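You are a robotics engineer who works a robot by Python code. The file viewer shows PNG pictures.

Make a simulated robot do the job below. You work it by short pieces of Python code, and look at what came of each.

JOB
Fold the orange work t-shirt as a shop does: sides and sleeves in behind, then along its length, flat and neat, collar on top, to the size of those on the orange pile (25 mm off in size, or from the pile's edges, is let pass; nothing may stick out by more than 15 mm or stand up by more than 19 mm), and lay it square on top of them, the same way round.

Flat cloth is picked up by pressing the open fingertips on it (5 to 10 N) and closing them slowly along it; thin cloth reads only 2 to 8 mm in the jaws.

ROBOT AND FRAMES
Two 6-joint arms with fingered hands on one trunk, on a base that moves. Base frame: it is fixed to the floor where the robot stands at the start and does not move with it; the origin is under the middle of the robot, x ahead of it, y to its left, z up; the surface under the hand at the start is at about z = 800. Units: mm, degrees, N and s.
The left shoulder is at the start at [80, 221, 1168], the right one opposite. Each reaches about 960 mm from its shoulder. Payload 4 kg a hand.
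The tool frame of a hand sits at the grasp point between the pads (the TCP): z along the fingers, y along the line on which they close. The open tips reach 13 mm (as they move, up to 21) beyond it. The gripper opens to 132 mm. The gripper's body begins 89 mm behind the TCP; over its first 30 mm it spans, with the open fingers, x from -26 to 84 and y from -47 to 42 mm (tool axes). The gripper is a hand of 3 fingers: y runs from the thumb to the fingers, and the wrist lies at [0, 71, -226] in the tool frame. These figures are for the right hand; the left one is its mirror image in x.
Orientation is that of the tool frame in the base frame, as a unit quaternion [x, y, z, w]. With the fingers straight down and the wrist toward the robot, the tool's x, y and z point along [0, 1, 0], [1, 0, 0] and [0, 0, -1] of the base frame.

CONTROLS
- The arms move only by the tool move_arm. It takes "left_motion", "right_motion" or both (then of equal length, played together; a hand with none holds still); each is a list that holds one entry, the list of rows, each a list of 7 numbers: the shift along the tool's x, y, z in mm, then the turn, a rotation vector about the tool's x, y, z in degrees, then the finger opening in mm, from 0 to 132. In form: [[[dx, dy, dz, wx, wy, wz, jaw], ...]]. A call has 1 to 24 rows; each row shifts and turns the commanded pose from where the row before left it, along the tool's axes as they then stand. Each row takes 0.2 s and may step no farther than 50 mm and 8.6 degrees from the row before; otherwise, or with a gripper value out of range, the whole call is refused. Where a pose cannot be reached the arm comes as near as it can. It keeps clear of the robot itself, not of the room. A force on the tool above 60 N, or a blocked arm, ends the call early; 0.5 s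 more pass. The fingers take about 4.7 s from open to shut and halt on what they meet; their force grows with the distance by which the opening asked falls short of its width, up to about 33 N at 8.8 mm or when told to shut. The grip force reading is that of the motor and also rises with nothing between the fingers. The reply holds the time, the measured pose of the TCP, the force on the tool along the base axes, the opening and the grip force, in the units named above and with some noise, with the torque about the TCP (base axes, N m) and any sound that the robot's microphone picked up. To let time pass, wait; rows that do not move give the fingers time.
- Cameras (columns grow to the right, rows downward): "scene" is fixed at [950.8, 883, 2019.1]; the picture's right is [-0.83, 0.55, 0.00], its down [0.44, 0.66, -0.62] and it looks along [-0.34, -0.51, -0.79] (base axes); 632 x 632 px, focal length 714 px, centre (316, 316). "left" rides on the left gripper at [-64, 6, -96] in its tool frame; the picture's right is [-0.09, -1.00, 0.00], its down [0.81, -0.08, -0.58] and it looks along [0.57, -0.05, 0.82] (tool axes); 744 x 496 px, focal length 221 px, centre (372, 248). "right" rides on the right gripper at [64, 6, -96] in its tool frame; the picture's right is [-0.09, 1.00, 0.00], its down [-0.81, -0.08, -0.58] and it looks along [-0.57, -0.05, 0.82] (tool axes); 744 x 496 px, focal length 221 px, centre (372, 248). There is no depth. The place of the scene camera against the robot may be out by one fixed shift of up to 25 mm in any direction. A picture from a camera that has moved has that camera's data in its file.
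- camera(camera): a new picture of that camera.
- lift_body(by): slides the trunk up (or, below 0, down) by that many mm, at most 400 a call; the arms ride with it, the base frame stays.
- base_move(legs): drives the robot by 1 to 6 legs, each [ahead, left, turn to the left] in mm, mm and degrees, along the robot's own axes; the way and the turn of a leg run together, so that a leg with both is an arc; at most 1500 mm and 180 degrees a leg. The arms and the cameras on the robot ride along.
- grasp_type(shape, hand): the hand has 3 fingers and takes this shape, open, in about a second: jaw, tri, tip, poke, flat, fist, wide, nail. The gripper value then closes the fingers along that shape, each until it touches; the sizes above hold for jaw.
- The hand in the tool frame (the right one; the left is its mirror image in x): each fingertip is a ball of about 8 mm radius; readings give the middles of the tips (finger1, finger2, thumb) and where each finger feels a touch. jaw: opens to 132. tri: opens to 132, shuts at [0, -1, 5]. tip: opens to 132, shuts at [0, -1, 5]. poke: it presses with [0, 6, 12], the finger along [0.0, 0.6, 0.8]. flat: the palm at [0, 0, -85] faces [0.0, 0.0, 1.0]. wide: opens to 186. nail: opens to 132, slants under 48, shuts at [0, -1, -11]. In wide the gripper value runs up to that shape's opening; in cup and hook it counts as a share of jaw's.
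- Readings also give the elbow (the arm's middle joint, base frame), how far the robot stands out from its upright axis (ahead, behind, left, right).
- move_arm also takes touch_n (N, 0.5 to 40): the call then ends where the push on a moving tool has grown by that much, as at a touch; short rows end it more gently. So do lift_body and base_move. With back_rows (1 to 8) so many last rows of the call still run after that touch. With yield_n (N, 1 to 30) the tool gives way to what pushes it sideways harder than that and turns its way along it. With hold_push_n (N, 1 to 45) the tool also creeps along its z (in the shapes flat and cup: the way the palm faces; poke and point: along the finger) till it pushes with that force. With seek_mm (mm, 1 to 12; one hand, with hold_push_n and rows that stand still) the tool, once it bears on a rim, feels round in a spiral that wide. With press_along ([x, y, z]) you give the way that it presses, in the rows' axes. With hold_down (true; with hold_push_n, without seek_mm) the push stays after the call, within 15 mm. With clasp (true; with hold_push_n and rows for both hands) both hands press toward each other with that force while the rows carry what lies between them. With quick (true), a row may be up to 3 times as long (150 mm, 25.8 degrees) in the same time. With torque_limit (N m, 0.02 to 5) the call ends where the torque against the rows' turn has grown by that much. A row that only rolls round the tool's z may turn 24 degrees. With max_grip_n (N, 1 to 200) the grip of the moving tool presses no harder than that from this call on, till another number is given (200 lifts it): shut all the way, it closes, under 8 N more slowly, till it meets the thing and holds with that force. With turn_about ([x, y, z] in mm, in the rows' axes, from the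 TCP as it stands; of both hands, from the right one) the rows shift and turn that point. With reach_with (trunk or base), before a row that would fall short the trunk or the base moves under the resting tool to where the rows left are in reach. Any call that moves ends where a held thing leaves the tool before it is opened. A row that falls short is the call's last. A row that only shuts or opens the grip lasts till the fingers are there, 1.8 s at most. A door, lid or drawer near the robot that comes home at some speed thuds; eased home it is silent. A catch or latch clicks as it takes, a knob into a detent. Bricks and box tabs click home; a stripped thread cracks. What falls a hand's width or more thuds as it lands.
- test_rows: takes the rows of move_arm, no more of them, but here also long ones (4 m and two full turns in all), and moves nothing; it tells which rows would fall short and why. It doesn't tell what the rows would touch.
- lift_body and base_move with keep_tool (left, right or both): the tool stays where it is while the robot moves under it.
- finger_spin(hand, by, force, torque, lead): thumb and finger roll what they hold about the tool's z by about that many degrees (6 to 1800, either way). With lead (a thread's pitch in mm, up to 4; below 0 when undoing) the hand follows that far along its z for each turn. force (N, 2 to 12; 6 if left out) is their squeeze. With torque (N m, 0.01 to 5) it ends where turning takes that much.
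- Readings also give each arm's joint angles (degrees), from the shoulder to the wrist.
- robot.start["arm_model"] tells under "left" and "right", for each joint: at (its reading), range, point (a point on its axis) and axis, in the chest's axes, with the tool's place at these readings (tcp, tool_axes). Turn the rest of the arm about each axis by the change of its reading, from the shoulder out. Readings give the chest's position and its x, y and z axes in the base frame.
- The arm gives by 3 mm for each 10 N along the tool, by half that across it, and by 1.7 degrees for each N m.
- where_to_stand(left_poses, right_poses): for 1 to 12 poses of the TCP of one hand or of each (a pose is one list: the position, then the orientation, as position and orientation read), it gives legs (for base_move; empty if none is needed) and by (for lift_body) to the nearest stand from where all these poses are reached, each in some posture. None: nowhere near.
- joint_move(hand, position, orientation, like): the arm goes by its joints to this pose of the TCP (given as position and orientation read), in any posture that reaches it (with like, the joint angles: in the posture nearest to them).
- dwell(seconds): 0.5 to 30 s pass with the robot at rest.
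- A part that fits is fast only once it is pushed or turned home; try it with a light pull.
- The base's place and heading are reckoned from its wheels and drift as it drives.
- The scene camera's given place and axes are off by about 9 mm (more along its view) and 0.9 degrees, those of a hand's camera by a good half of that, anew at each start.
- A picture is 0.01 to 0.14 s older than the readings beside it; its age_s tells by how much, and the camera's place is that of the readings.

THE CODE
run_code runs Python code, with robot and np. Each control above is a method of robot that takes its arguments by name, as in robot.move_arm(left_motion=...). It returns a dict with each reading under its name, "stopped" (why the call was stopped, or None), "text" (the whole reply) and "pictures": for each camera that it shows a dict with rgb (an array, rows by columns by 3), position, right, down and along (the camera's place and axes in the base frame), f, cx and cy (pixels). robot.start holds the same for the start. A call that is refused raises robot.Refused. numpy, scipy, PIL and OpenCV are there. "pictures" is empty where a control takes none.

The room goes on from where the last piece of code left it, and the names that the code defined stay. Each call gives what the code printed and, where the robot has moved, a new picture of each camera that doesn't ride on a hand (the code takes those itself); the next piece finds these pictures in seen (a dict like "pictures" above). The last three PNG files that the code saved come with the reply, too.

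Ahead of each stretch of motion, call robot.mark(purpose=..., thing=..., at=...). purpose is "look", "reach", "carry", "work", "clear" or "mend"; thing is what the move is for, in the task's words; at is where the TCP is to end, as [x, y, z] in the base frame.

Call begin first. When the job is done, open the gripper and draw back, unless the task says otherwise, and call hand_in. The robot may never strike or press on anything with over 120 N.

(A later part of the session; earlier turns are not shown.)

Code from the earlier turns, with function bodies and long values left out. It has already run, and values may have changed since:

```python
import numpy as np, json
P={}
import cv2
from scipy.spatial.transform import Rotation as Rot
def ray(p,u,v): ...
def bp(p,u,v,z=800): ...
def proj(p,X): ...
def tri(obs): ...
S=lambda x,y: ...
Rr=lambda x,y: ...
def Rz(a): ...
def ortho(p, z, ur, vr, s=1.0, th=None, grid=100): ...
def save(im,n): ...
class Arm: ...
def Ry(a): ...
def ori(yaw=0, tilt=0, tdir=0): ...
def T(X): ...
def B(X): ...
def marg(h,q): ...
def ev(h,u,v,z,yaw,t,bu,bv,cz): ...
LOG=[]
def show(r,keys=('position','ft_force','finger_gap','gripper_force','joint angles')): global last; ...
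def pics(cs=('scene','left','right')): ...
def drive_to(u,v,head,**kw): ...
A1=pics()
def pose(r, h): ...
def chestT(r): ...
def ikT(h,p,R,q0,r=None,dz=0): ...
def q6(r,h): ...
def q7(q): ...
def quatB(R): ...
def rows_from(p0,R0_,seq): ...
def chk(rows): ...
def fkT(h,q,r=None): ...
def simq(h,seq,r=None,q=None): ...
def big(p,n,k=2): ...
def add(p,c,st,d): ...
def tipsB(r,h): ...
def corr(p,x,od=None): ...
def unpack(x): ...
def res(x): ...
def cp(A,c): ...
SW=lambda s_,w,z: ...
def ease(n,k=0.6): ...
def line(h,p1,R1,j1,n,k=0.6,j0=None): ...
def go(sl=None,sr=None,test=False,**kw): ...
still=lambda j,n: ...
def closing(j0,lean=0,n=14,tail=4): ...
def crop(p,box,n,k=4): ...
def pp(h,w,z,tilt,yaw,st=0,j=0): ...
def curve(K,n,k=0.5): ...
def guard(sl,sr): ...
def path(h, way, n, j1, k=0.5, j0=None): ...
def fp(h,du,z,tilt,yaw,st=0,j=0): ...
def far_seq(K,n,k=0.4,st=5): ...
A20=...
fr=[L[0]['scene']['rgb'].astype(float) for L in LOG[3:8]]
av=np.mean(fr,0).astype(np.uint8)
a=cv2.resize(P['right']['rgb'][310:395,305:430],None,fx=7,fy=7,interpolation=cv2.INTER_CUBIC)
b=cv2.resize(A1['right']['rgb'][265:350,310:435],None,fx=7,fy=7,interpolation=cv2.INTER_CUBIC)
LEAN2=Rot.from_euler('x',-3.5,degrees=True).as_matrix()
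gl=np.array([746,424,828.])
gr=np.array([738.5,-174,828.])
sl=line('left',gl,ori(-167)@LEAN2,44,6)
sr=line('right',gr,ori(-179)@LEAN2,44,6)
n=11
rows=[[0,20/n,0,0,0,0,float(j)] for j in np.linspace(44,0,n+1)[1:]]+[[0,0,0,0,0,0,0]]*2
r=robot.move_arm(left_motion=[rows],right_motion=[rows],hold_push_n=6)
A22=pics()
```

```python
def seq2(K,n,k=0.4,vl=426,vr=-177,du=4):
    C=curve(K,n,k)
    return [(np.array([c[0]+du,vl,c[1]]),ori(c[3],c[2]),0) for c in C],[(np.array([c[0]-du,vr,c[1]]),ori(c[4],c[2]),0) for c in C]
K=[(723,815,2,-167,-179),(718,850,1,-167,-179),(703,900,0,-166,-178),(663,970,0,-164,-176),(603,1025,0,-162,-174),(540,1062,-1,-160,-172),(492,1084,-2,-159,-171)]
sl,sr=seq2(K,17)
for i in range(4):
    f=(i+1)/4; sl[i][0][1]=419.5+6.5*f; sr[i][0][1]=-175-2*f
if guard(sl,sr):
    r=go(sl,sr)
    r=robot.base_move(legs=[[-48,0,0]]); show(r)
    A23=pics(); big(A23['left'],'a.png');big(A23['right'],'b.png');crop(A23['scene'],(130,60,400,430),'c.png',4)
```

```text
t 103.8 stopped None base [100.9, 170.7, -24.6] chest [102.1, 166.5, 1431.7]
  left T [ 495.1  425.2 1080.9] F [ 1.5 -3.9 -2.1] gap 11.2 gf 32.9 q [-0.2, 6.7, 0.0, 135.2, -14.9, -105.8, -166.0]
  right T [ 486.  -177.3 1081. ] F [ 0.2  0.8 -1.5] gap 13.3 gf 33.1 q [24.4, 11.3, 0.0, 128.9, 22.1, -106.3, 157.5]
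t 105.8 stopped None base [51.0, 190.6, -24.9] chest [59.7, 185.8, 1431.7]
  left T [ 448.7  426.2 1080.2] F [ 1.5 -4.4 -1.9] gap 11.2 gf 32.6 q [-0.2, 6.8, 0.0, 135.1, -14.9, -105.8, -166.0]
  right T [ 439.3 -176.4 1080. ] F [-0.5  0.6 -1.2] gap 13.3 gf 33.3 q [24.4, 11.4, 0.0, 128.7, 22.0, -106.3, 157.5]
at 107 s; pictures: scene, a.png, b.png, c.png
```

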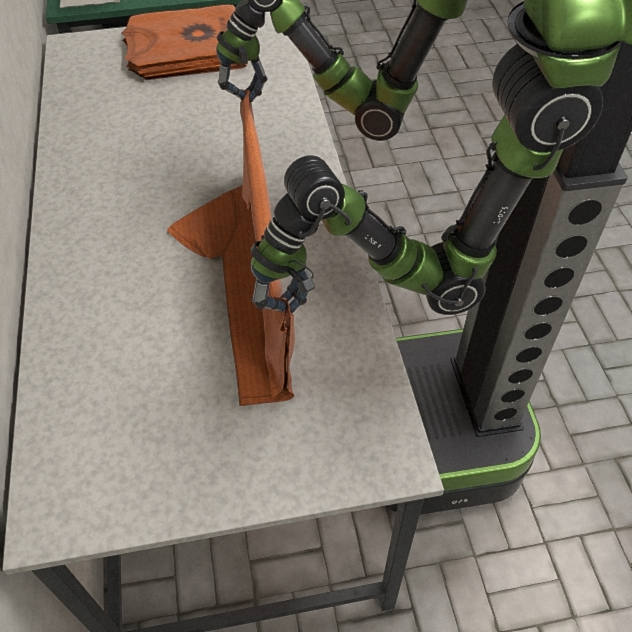

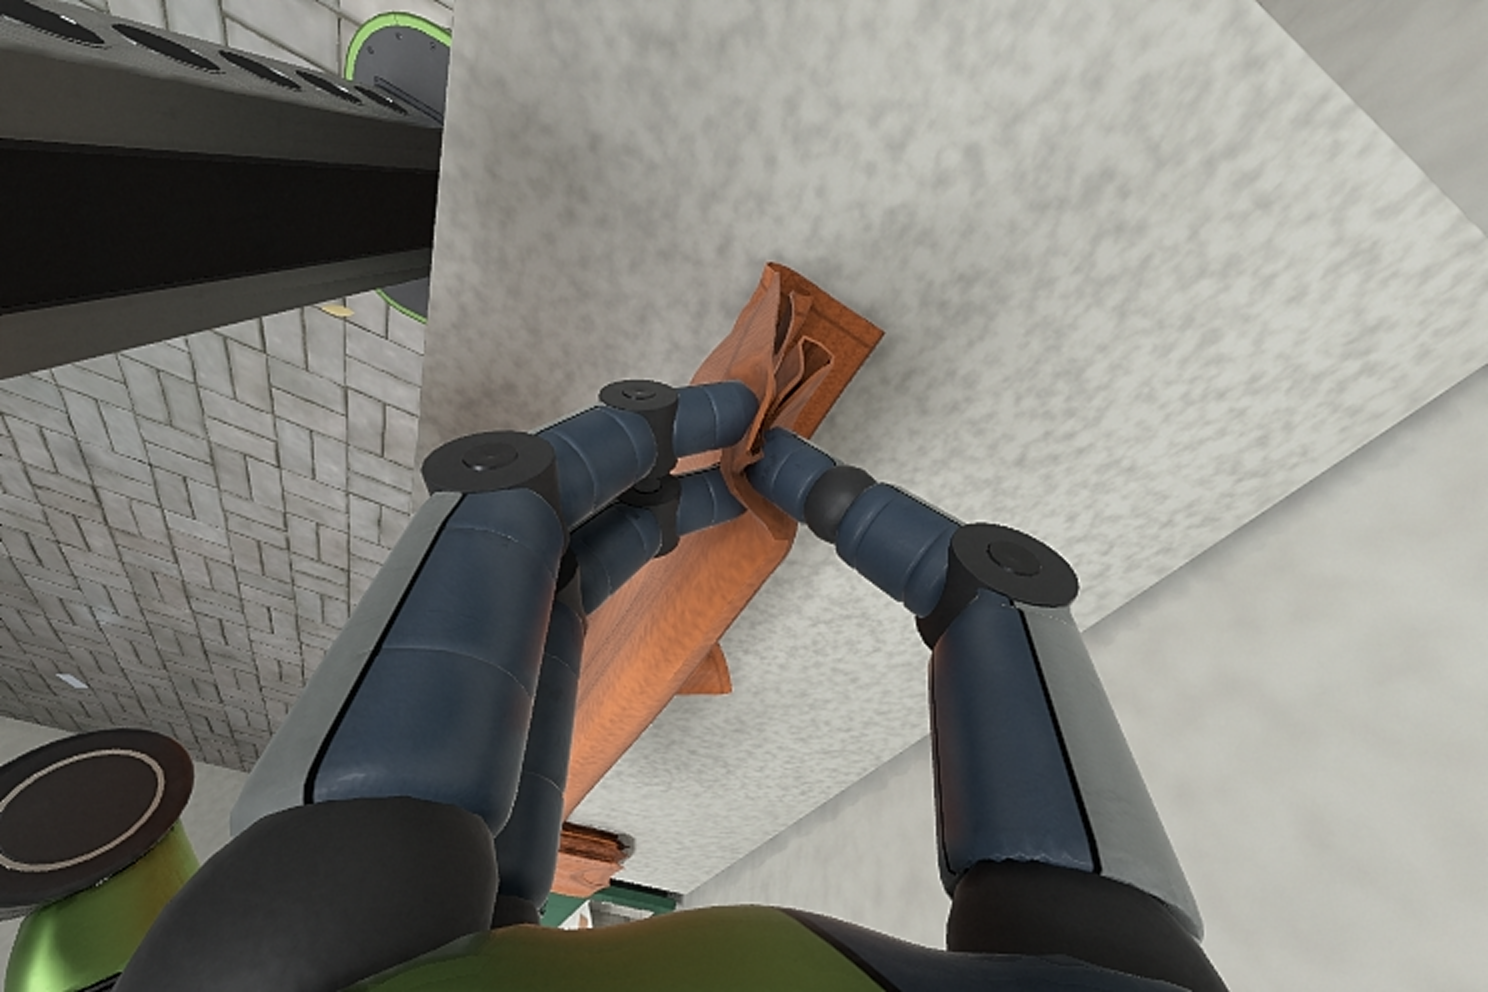

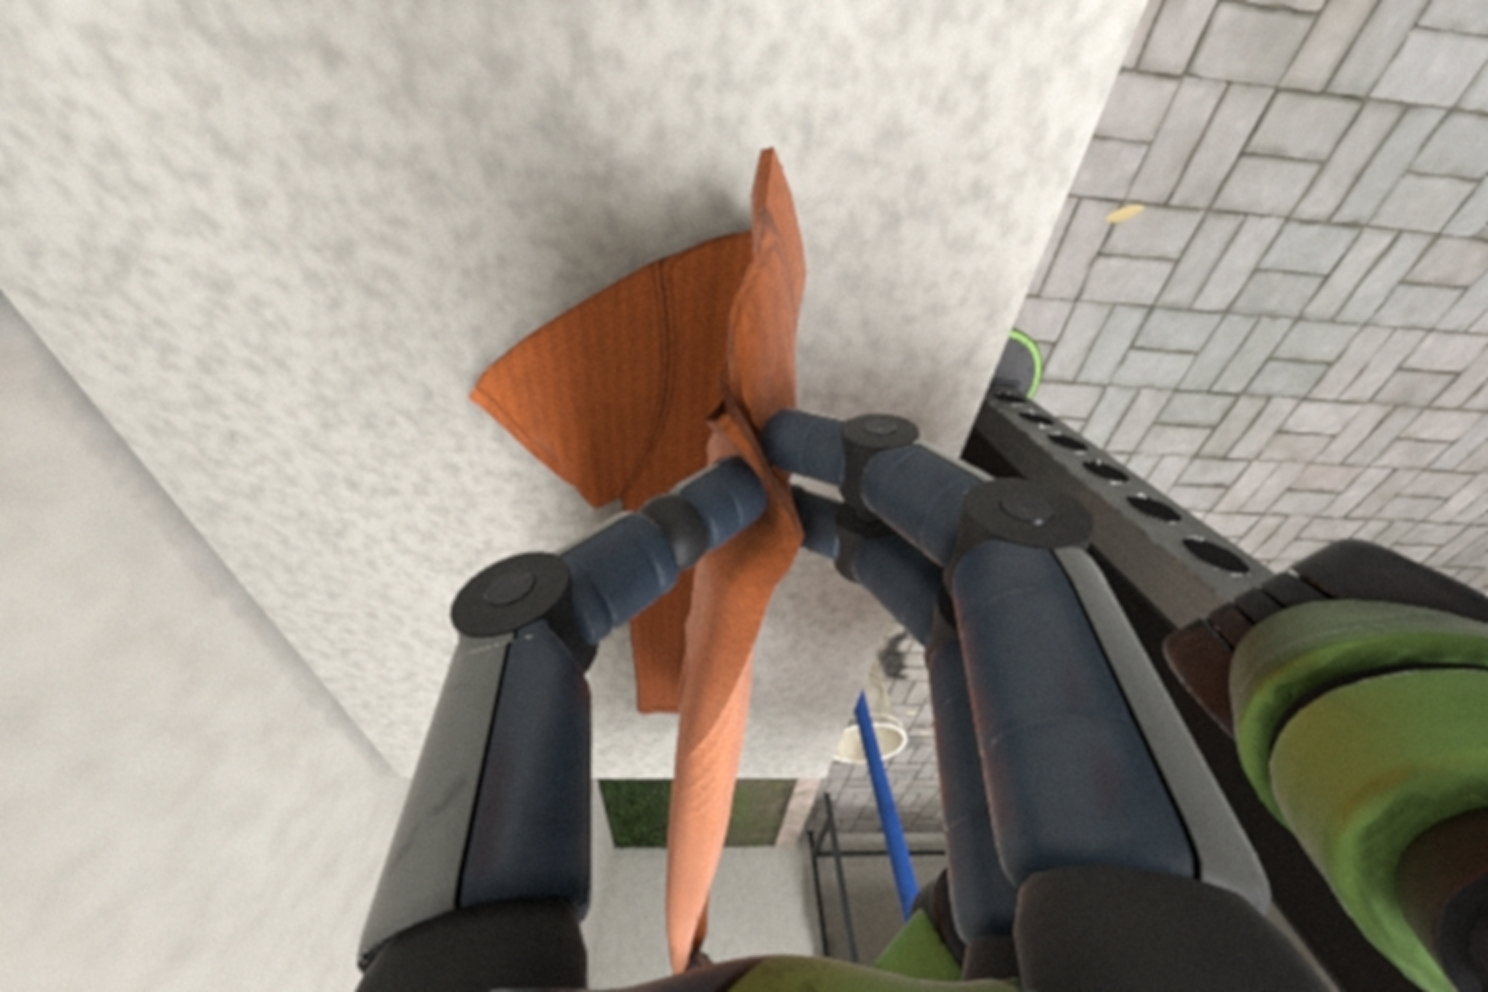

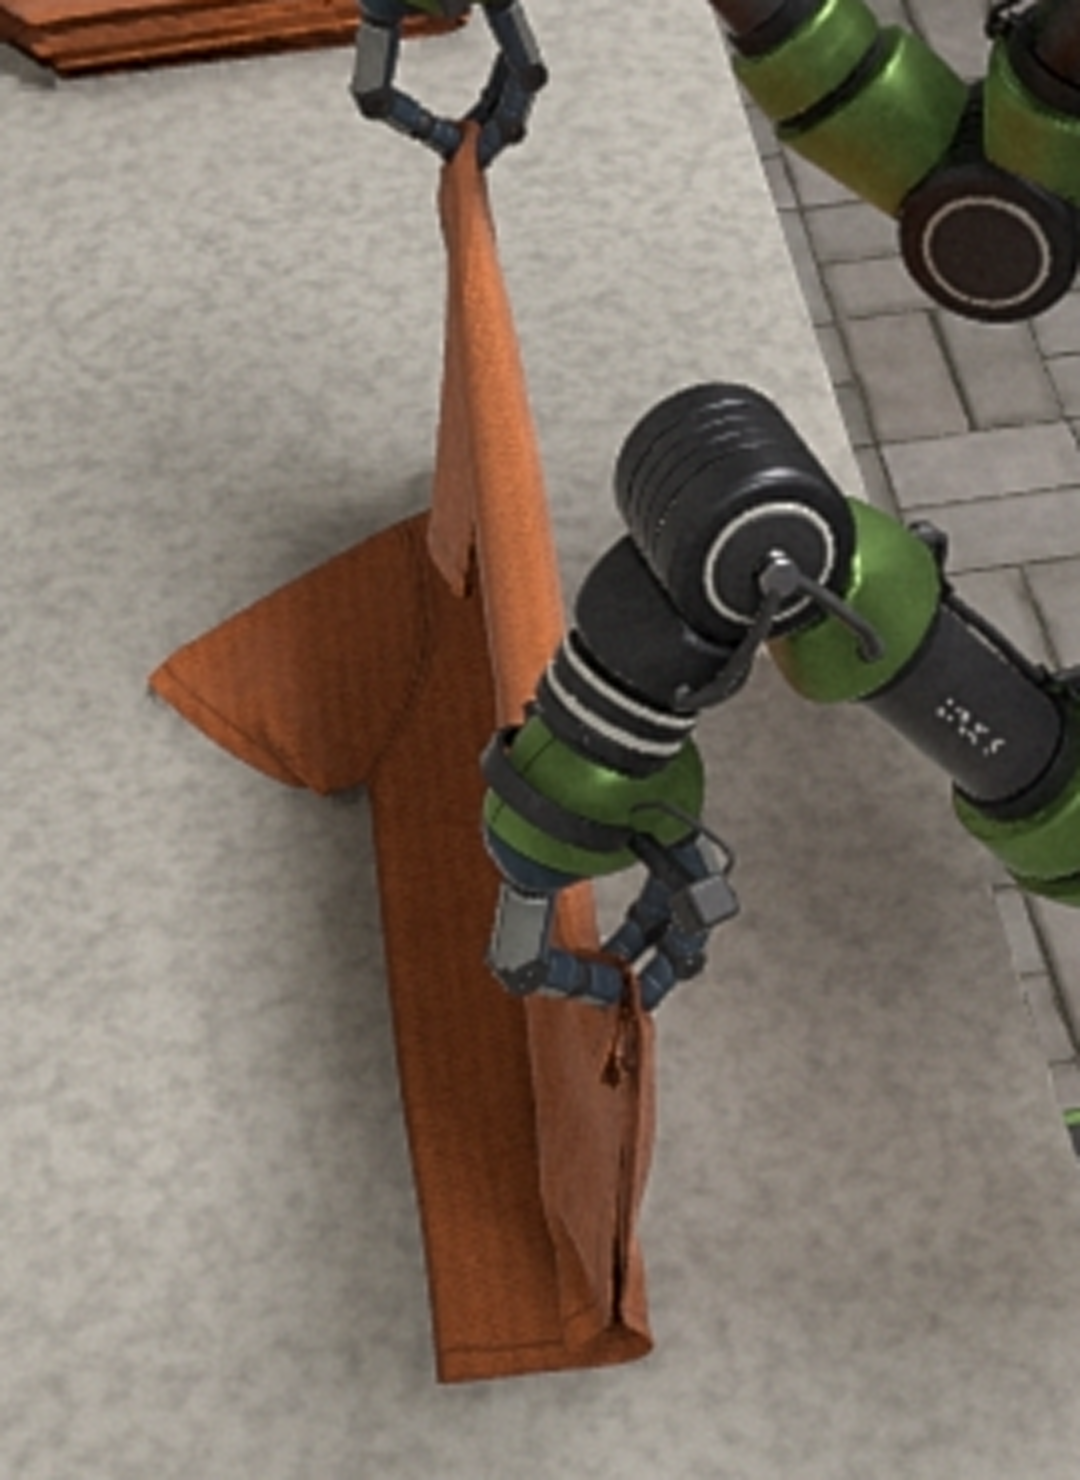

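```python
K=[(444,1080,-2,-159,-171),(412,1078,-4,-158,-170),(408,1050,-5,-159,-171),(420,998,-7,-160,-172)]
sl,sr=seq2(K,9)
if guard(sl,sr):
    r=go(sl,sr)
    A24=pics()
    r=robot.base_move(legs=[[55,0,0]]); show(r)
    A25=pics(); crop(A24['scene'],(150,90,380,420),'a.png',4); big(A25['right'],'b.png');crop(A25['scene'],(150,90,380,420),'c.png',4)
```

```text
t 111.2 stopped None base [51.0, 190.6, -24.9] chest [57.6, 186.9, 1431.7]
  left T [422.1 425.9 998.2] F [ 1.4 -4.2 -1.1] gap 11.0 gf 32.6 q [-0.4, -2.7, 0.0, 129.6, -14.2, -95.6, -164.0]
  right T [ 414.4 -176.2  998.9] F [-0.6  1.2  0.1] gap 13.3 gf 33.5 q [24.6, 3.2, 0.0, 123.3, 19.2, -98.0, 153.4]
t 113.8 stopped None base [101.9, 165.6, -24.9] chest [105.7, 165.2, 1431.7]
  left T [475.3 424.9 999.1] F [ 1.7 -4.1 -1.3] gap 11.0 gf 32.8 q [-0.4, -2.7, 0.0, 129.7, -14.2, -95.7, -164.1]
  right T [ 467.4 -177.5  999.7] F [ 0.4  0.9 -0.6] gap 13.3 gf 32.8 q [24.7, 3.1, 0.0, 123.4, 19.2, -98.0, 153.4]
at 115 s; pictures: scene, a.png, b.png, c.png
```

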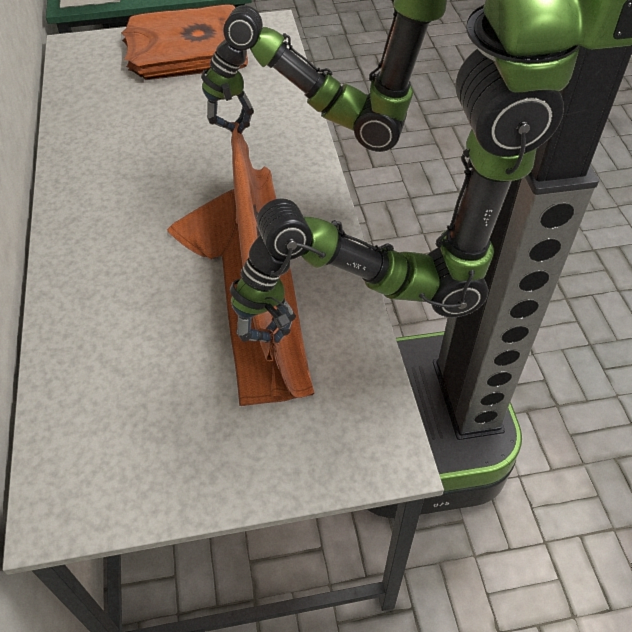

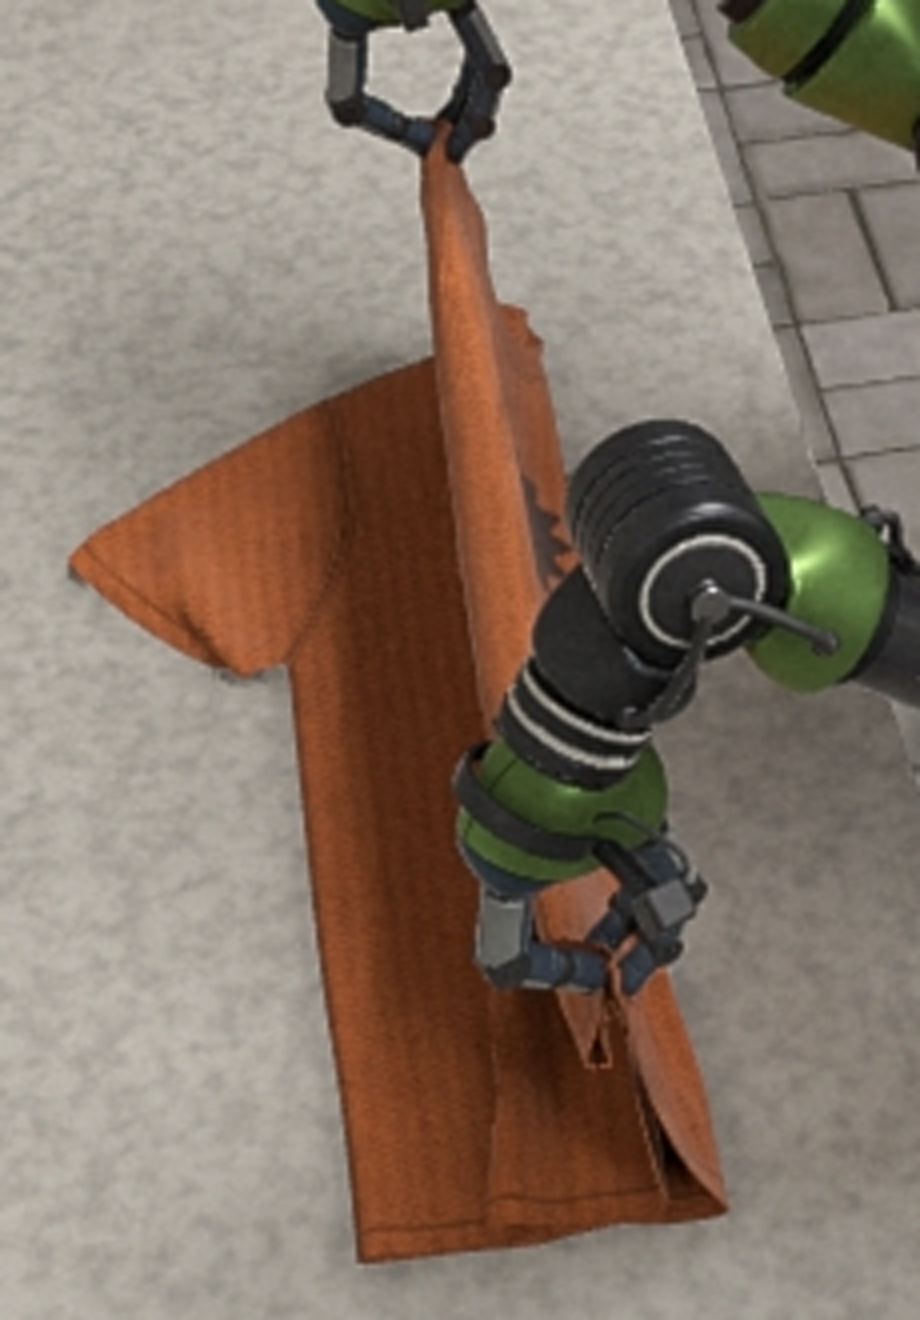

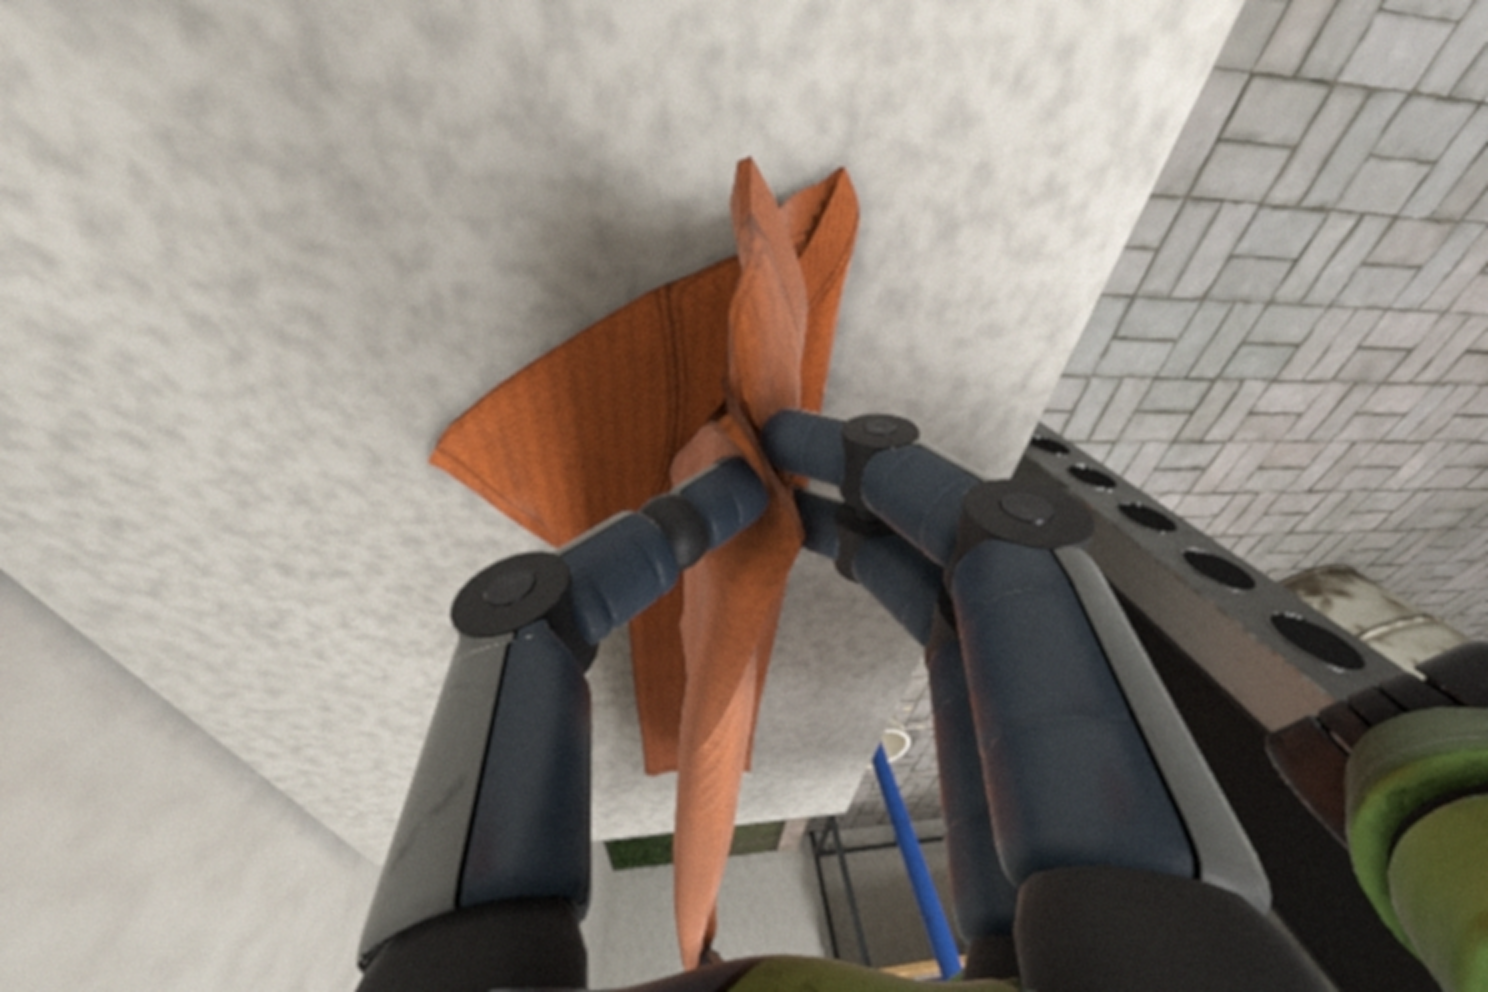

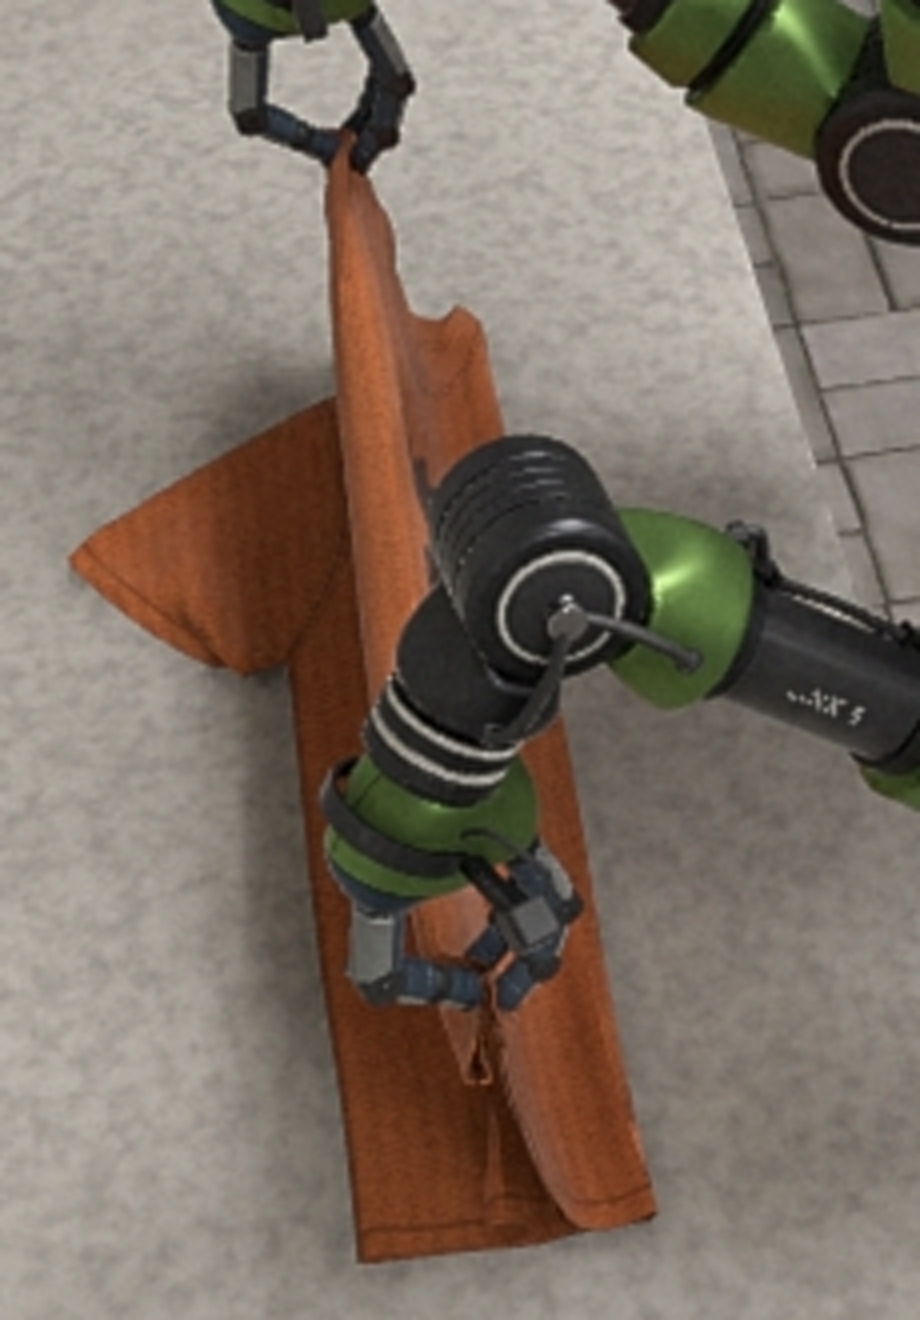

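```python
K=[(471,999,-7,-160,-172),(498,987,-9,-162,-174),(530,952,-11,-163,-175),(570,922,-13,-165,-177),(612,878,-16,-166,-179),(655,848,-20,-168,-180)]
sl,sr=seq2(K,16,vl=425,vr=-177)
if guard(sl,sr):
    r=go(sl,sr)
    A26=pics(); big(A26['left'],'a.png');big(A26['right'],'b.png')
    save(ortho(cp(A26,'scene'),812,(360,740),(-280,480),2,grid=50),'c.png')
```

```text
t 119.2 stopped None base [101.9, 165.6, -24.9] chest [109.4, 163.4, 1431.7]
  left T [660.4 424.4 847.7] F [ 0.6 -3.2 -0.3] gap 10.9 gf 33.1 q [1.6, 27.5, 0.0, 63.6, -8.0, -71.6, -168.1]
  right T [ 652.7 -176.5  846.8] F [-0.4  0.7 -0.4] gap 11.2 gf 32.9 q [13.1, 32.6, 0.0, 55.3, 5.7, -68.5, 163.8]
at 119 s; pictures: scene, a.png, b.png, c.png
```

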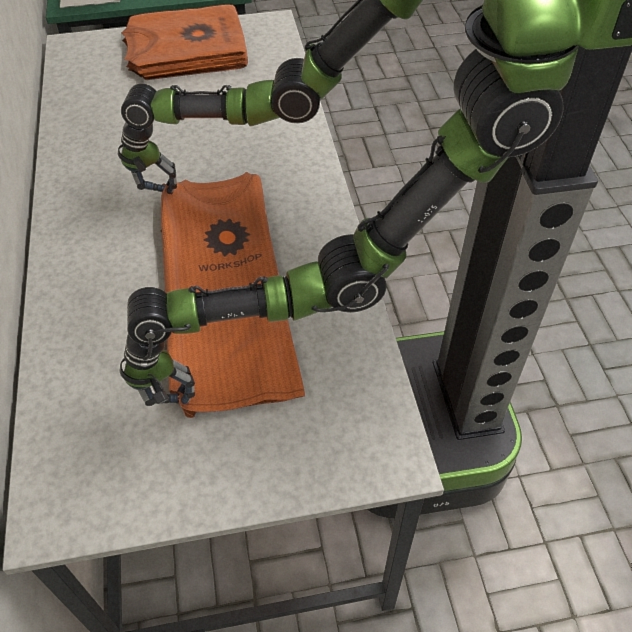

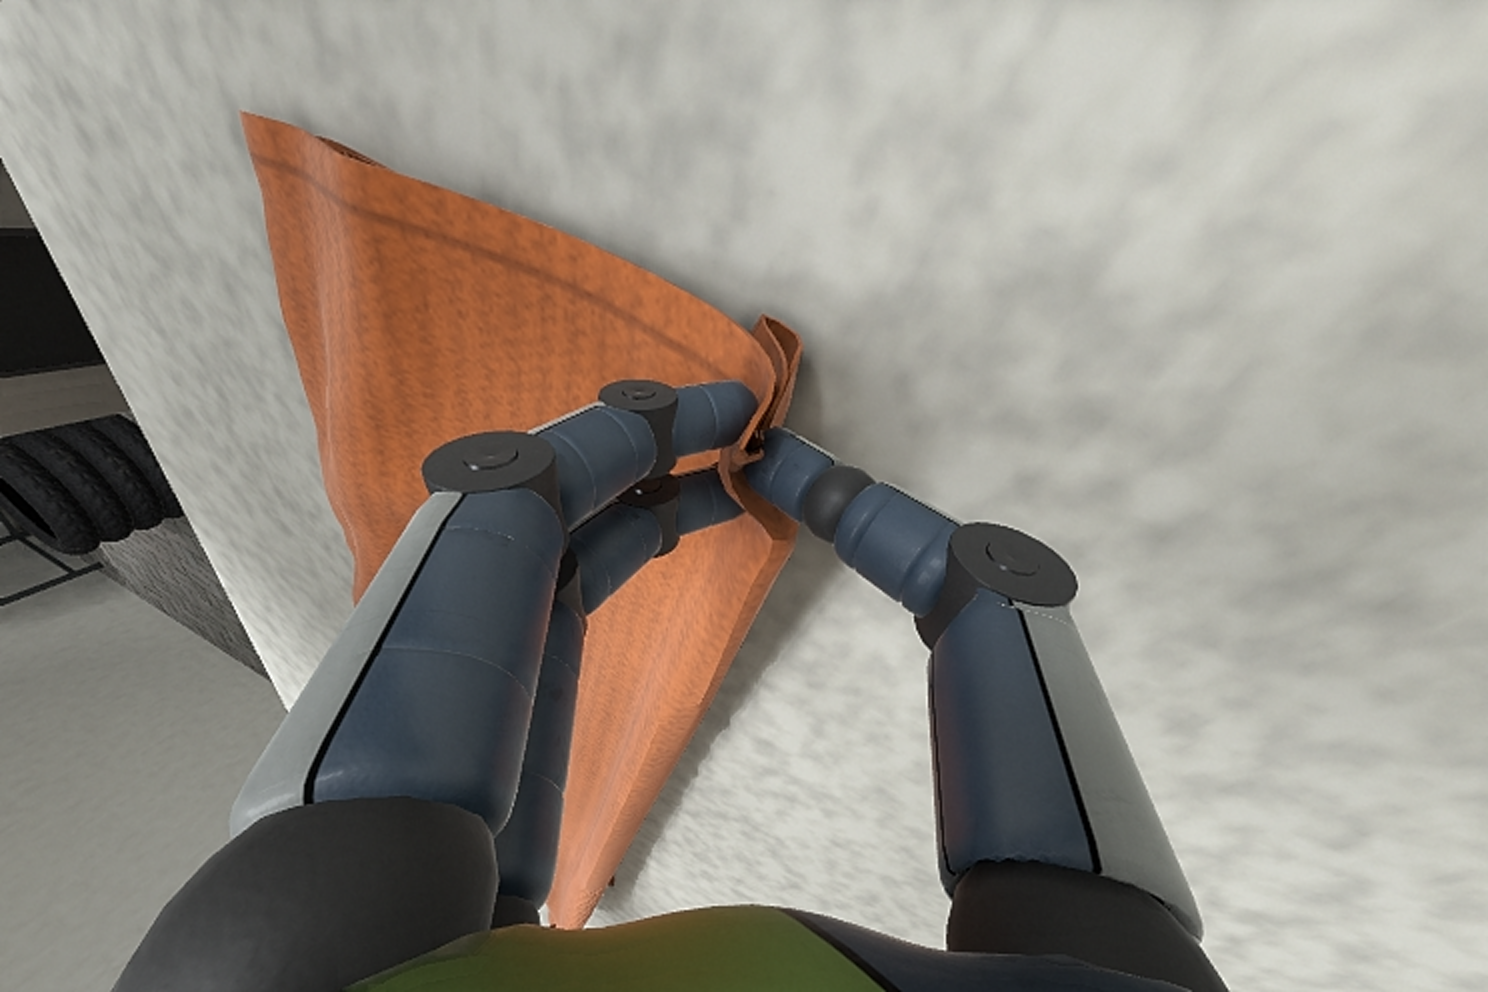

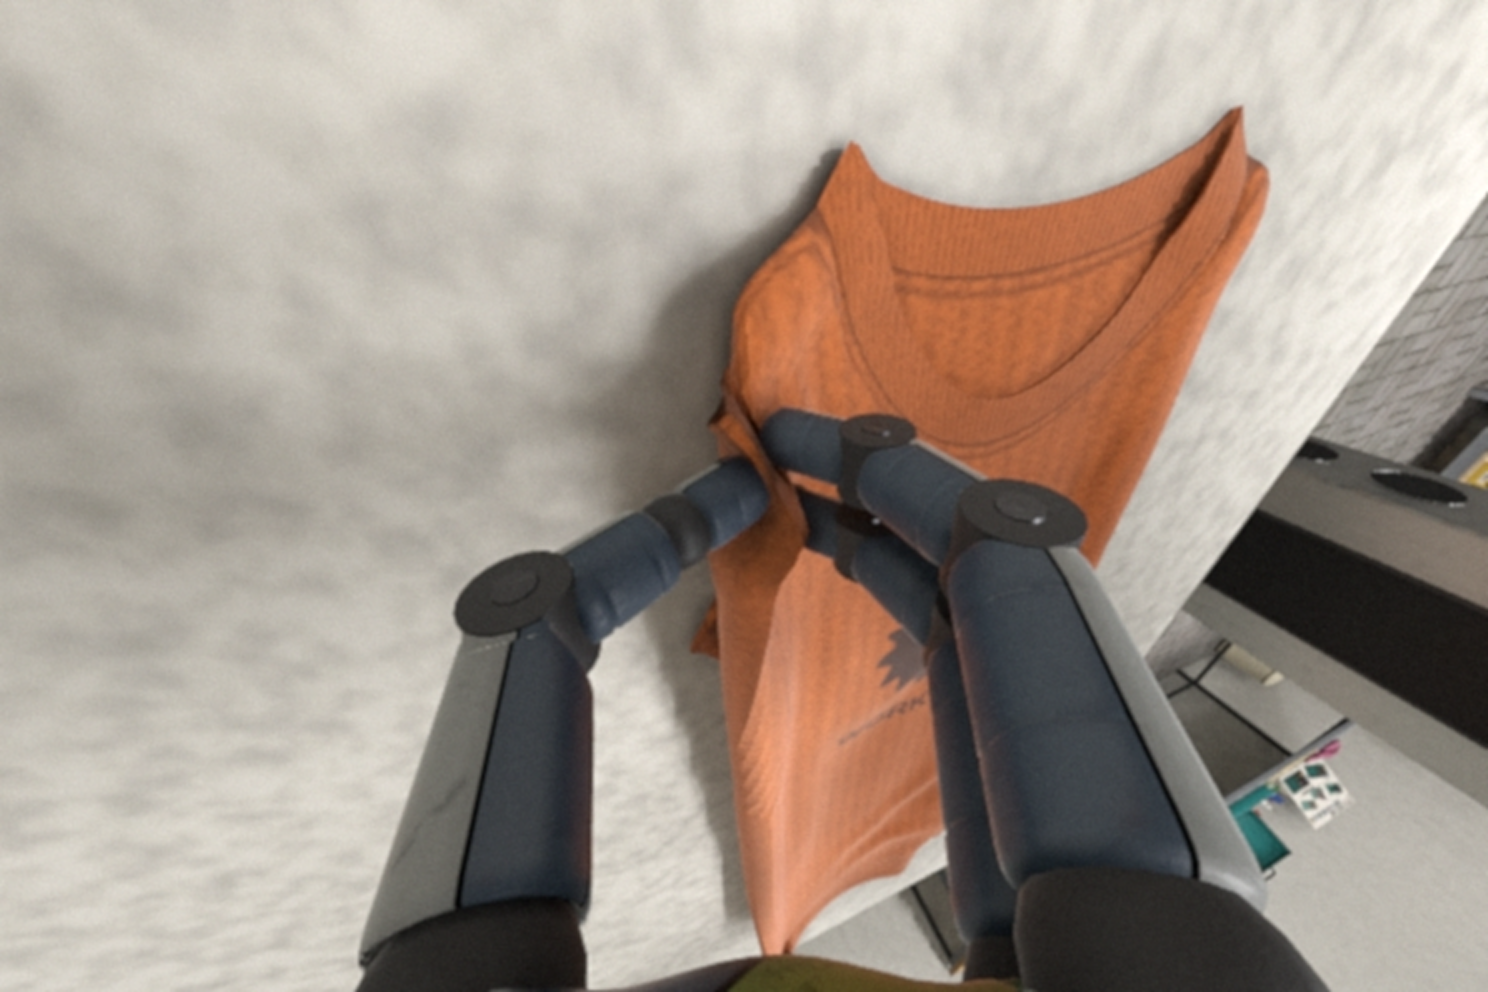

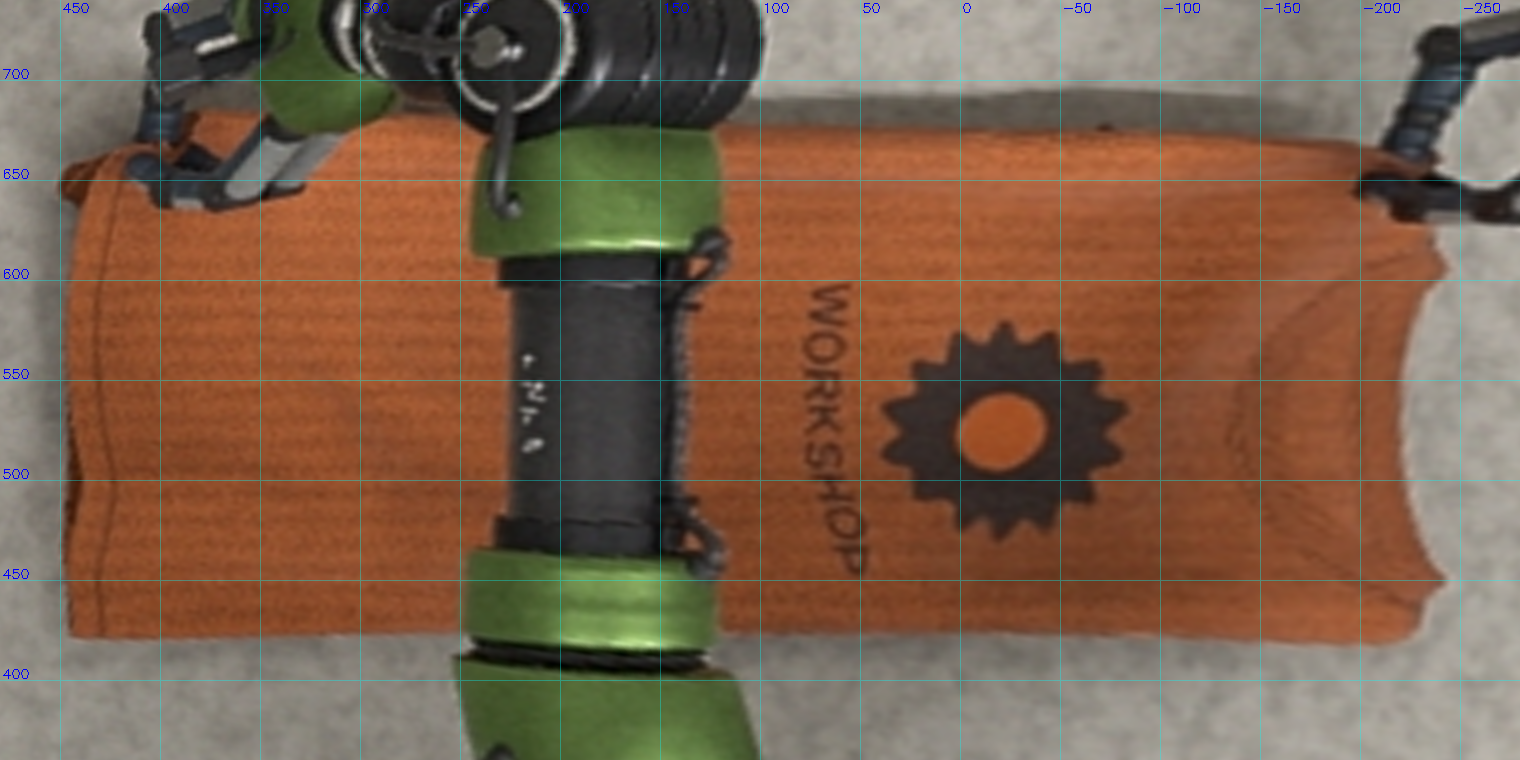

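```python
K=[(656,847,-20,-168,-180),(646,885,-18,-167,-179),(640,925,-17,-166,-178),(652,935,-17,-166,-178),(668,928,-18,-166,-178)]
sl,sr=seq2(K,8,vl=425,vr=-177,du=2)
if guard(sl,sr):
    r=go(sl,sr)
    A27=pics(); big(A27['left'],'a.png');big(A27['right'],'b.png')
    save(ortho(cp(A27,'scene'),812,(360,740),(-280,480),2,grid=50),'c.png')
```

```text
t 121.4 stopped None base [101.9, 165.6, -24.9] chest [110.1, 163.0, 1431.7]
  left T [670.  424.4 928. ] F [ 0.8 -3.6 -1.3] gap 10.9 gf 33.0 q [1.3, 28.2, 0.0, 76.0, -9.4, -83.1, -167.5]
  right T [ 666.  -177.   927.8] F [-0.1  1.  -0.9] gap 11.2 gf 32.6 q [13.1, 33.1, 0.0, 68.1, 6.5, -80.1, 163.7]
at 122 s; pictures: scene, a.png, b.png, c.png
```

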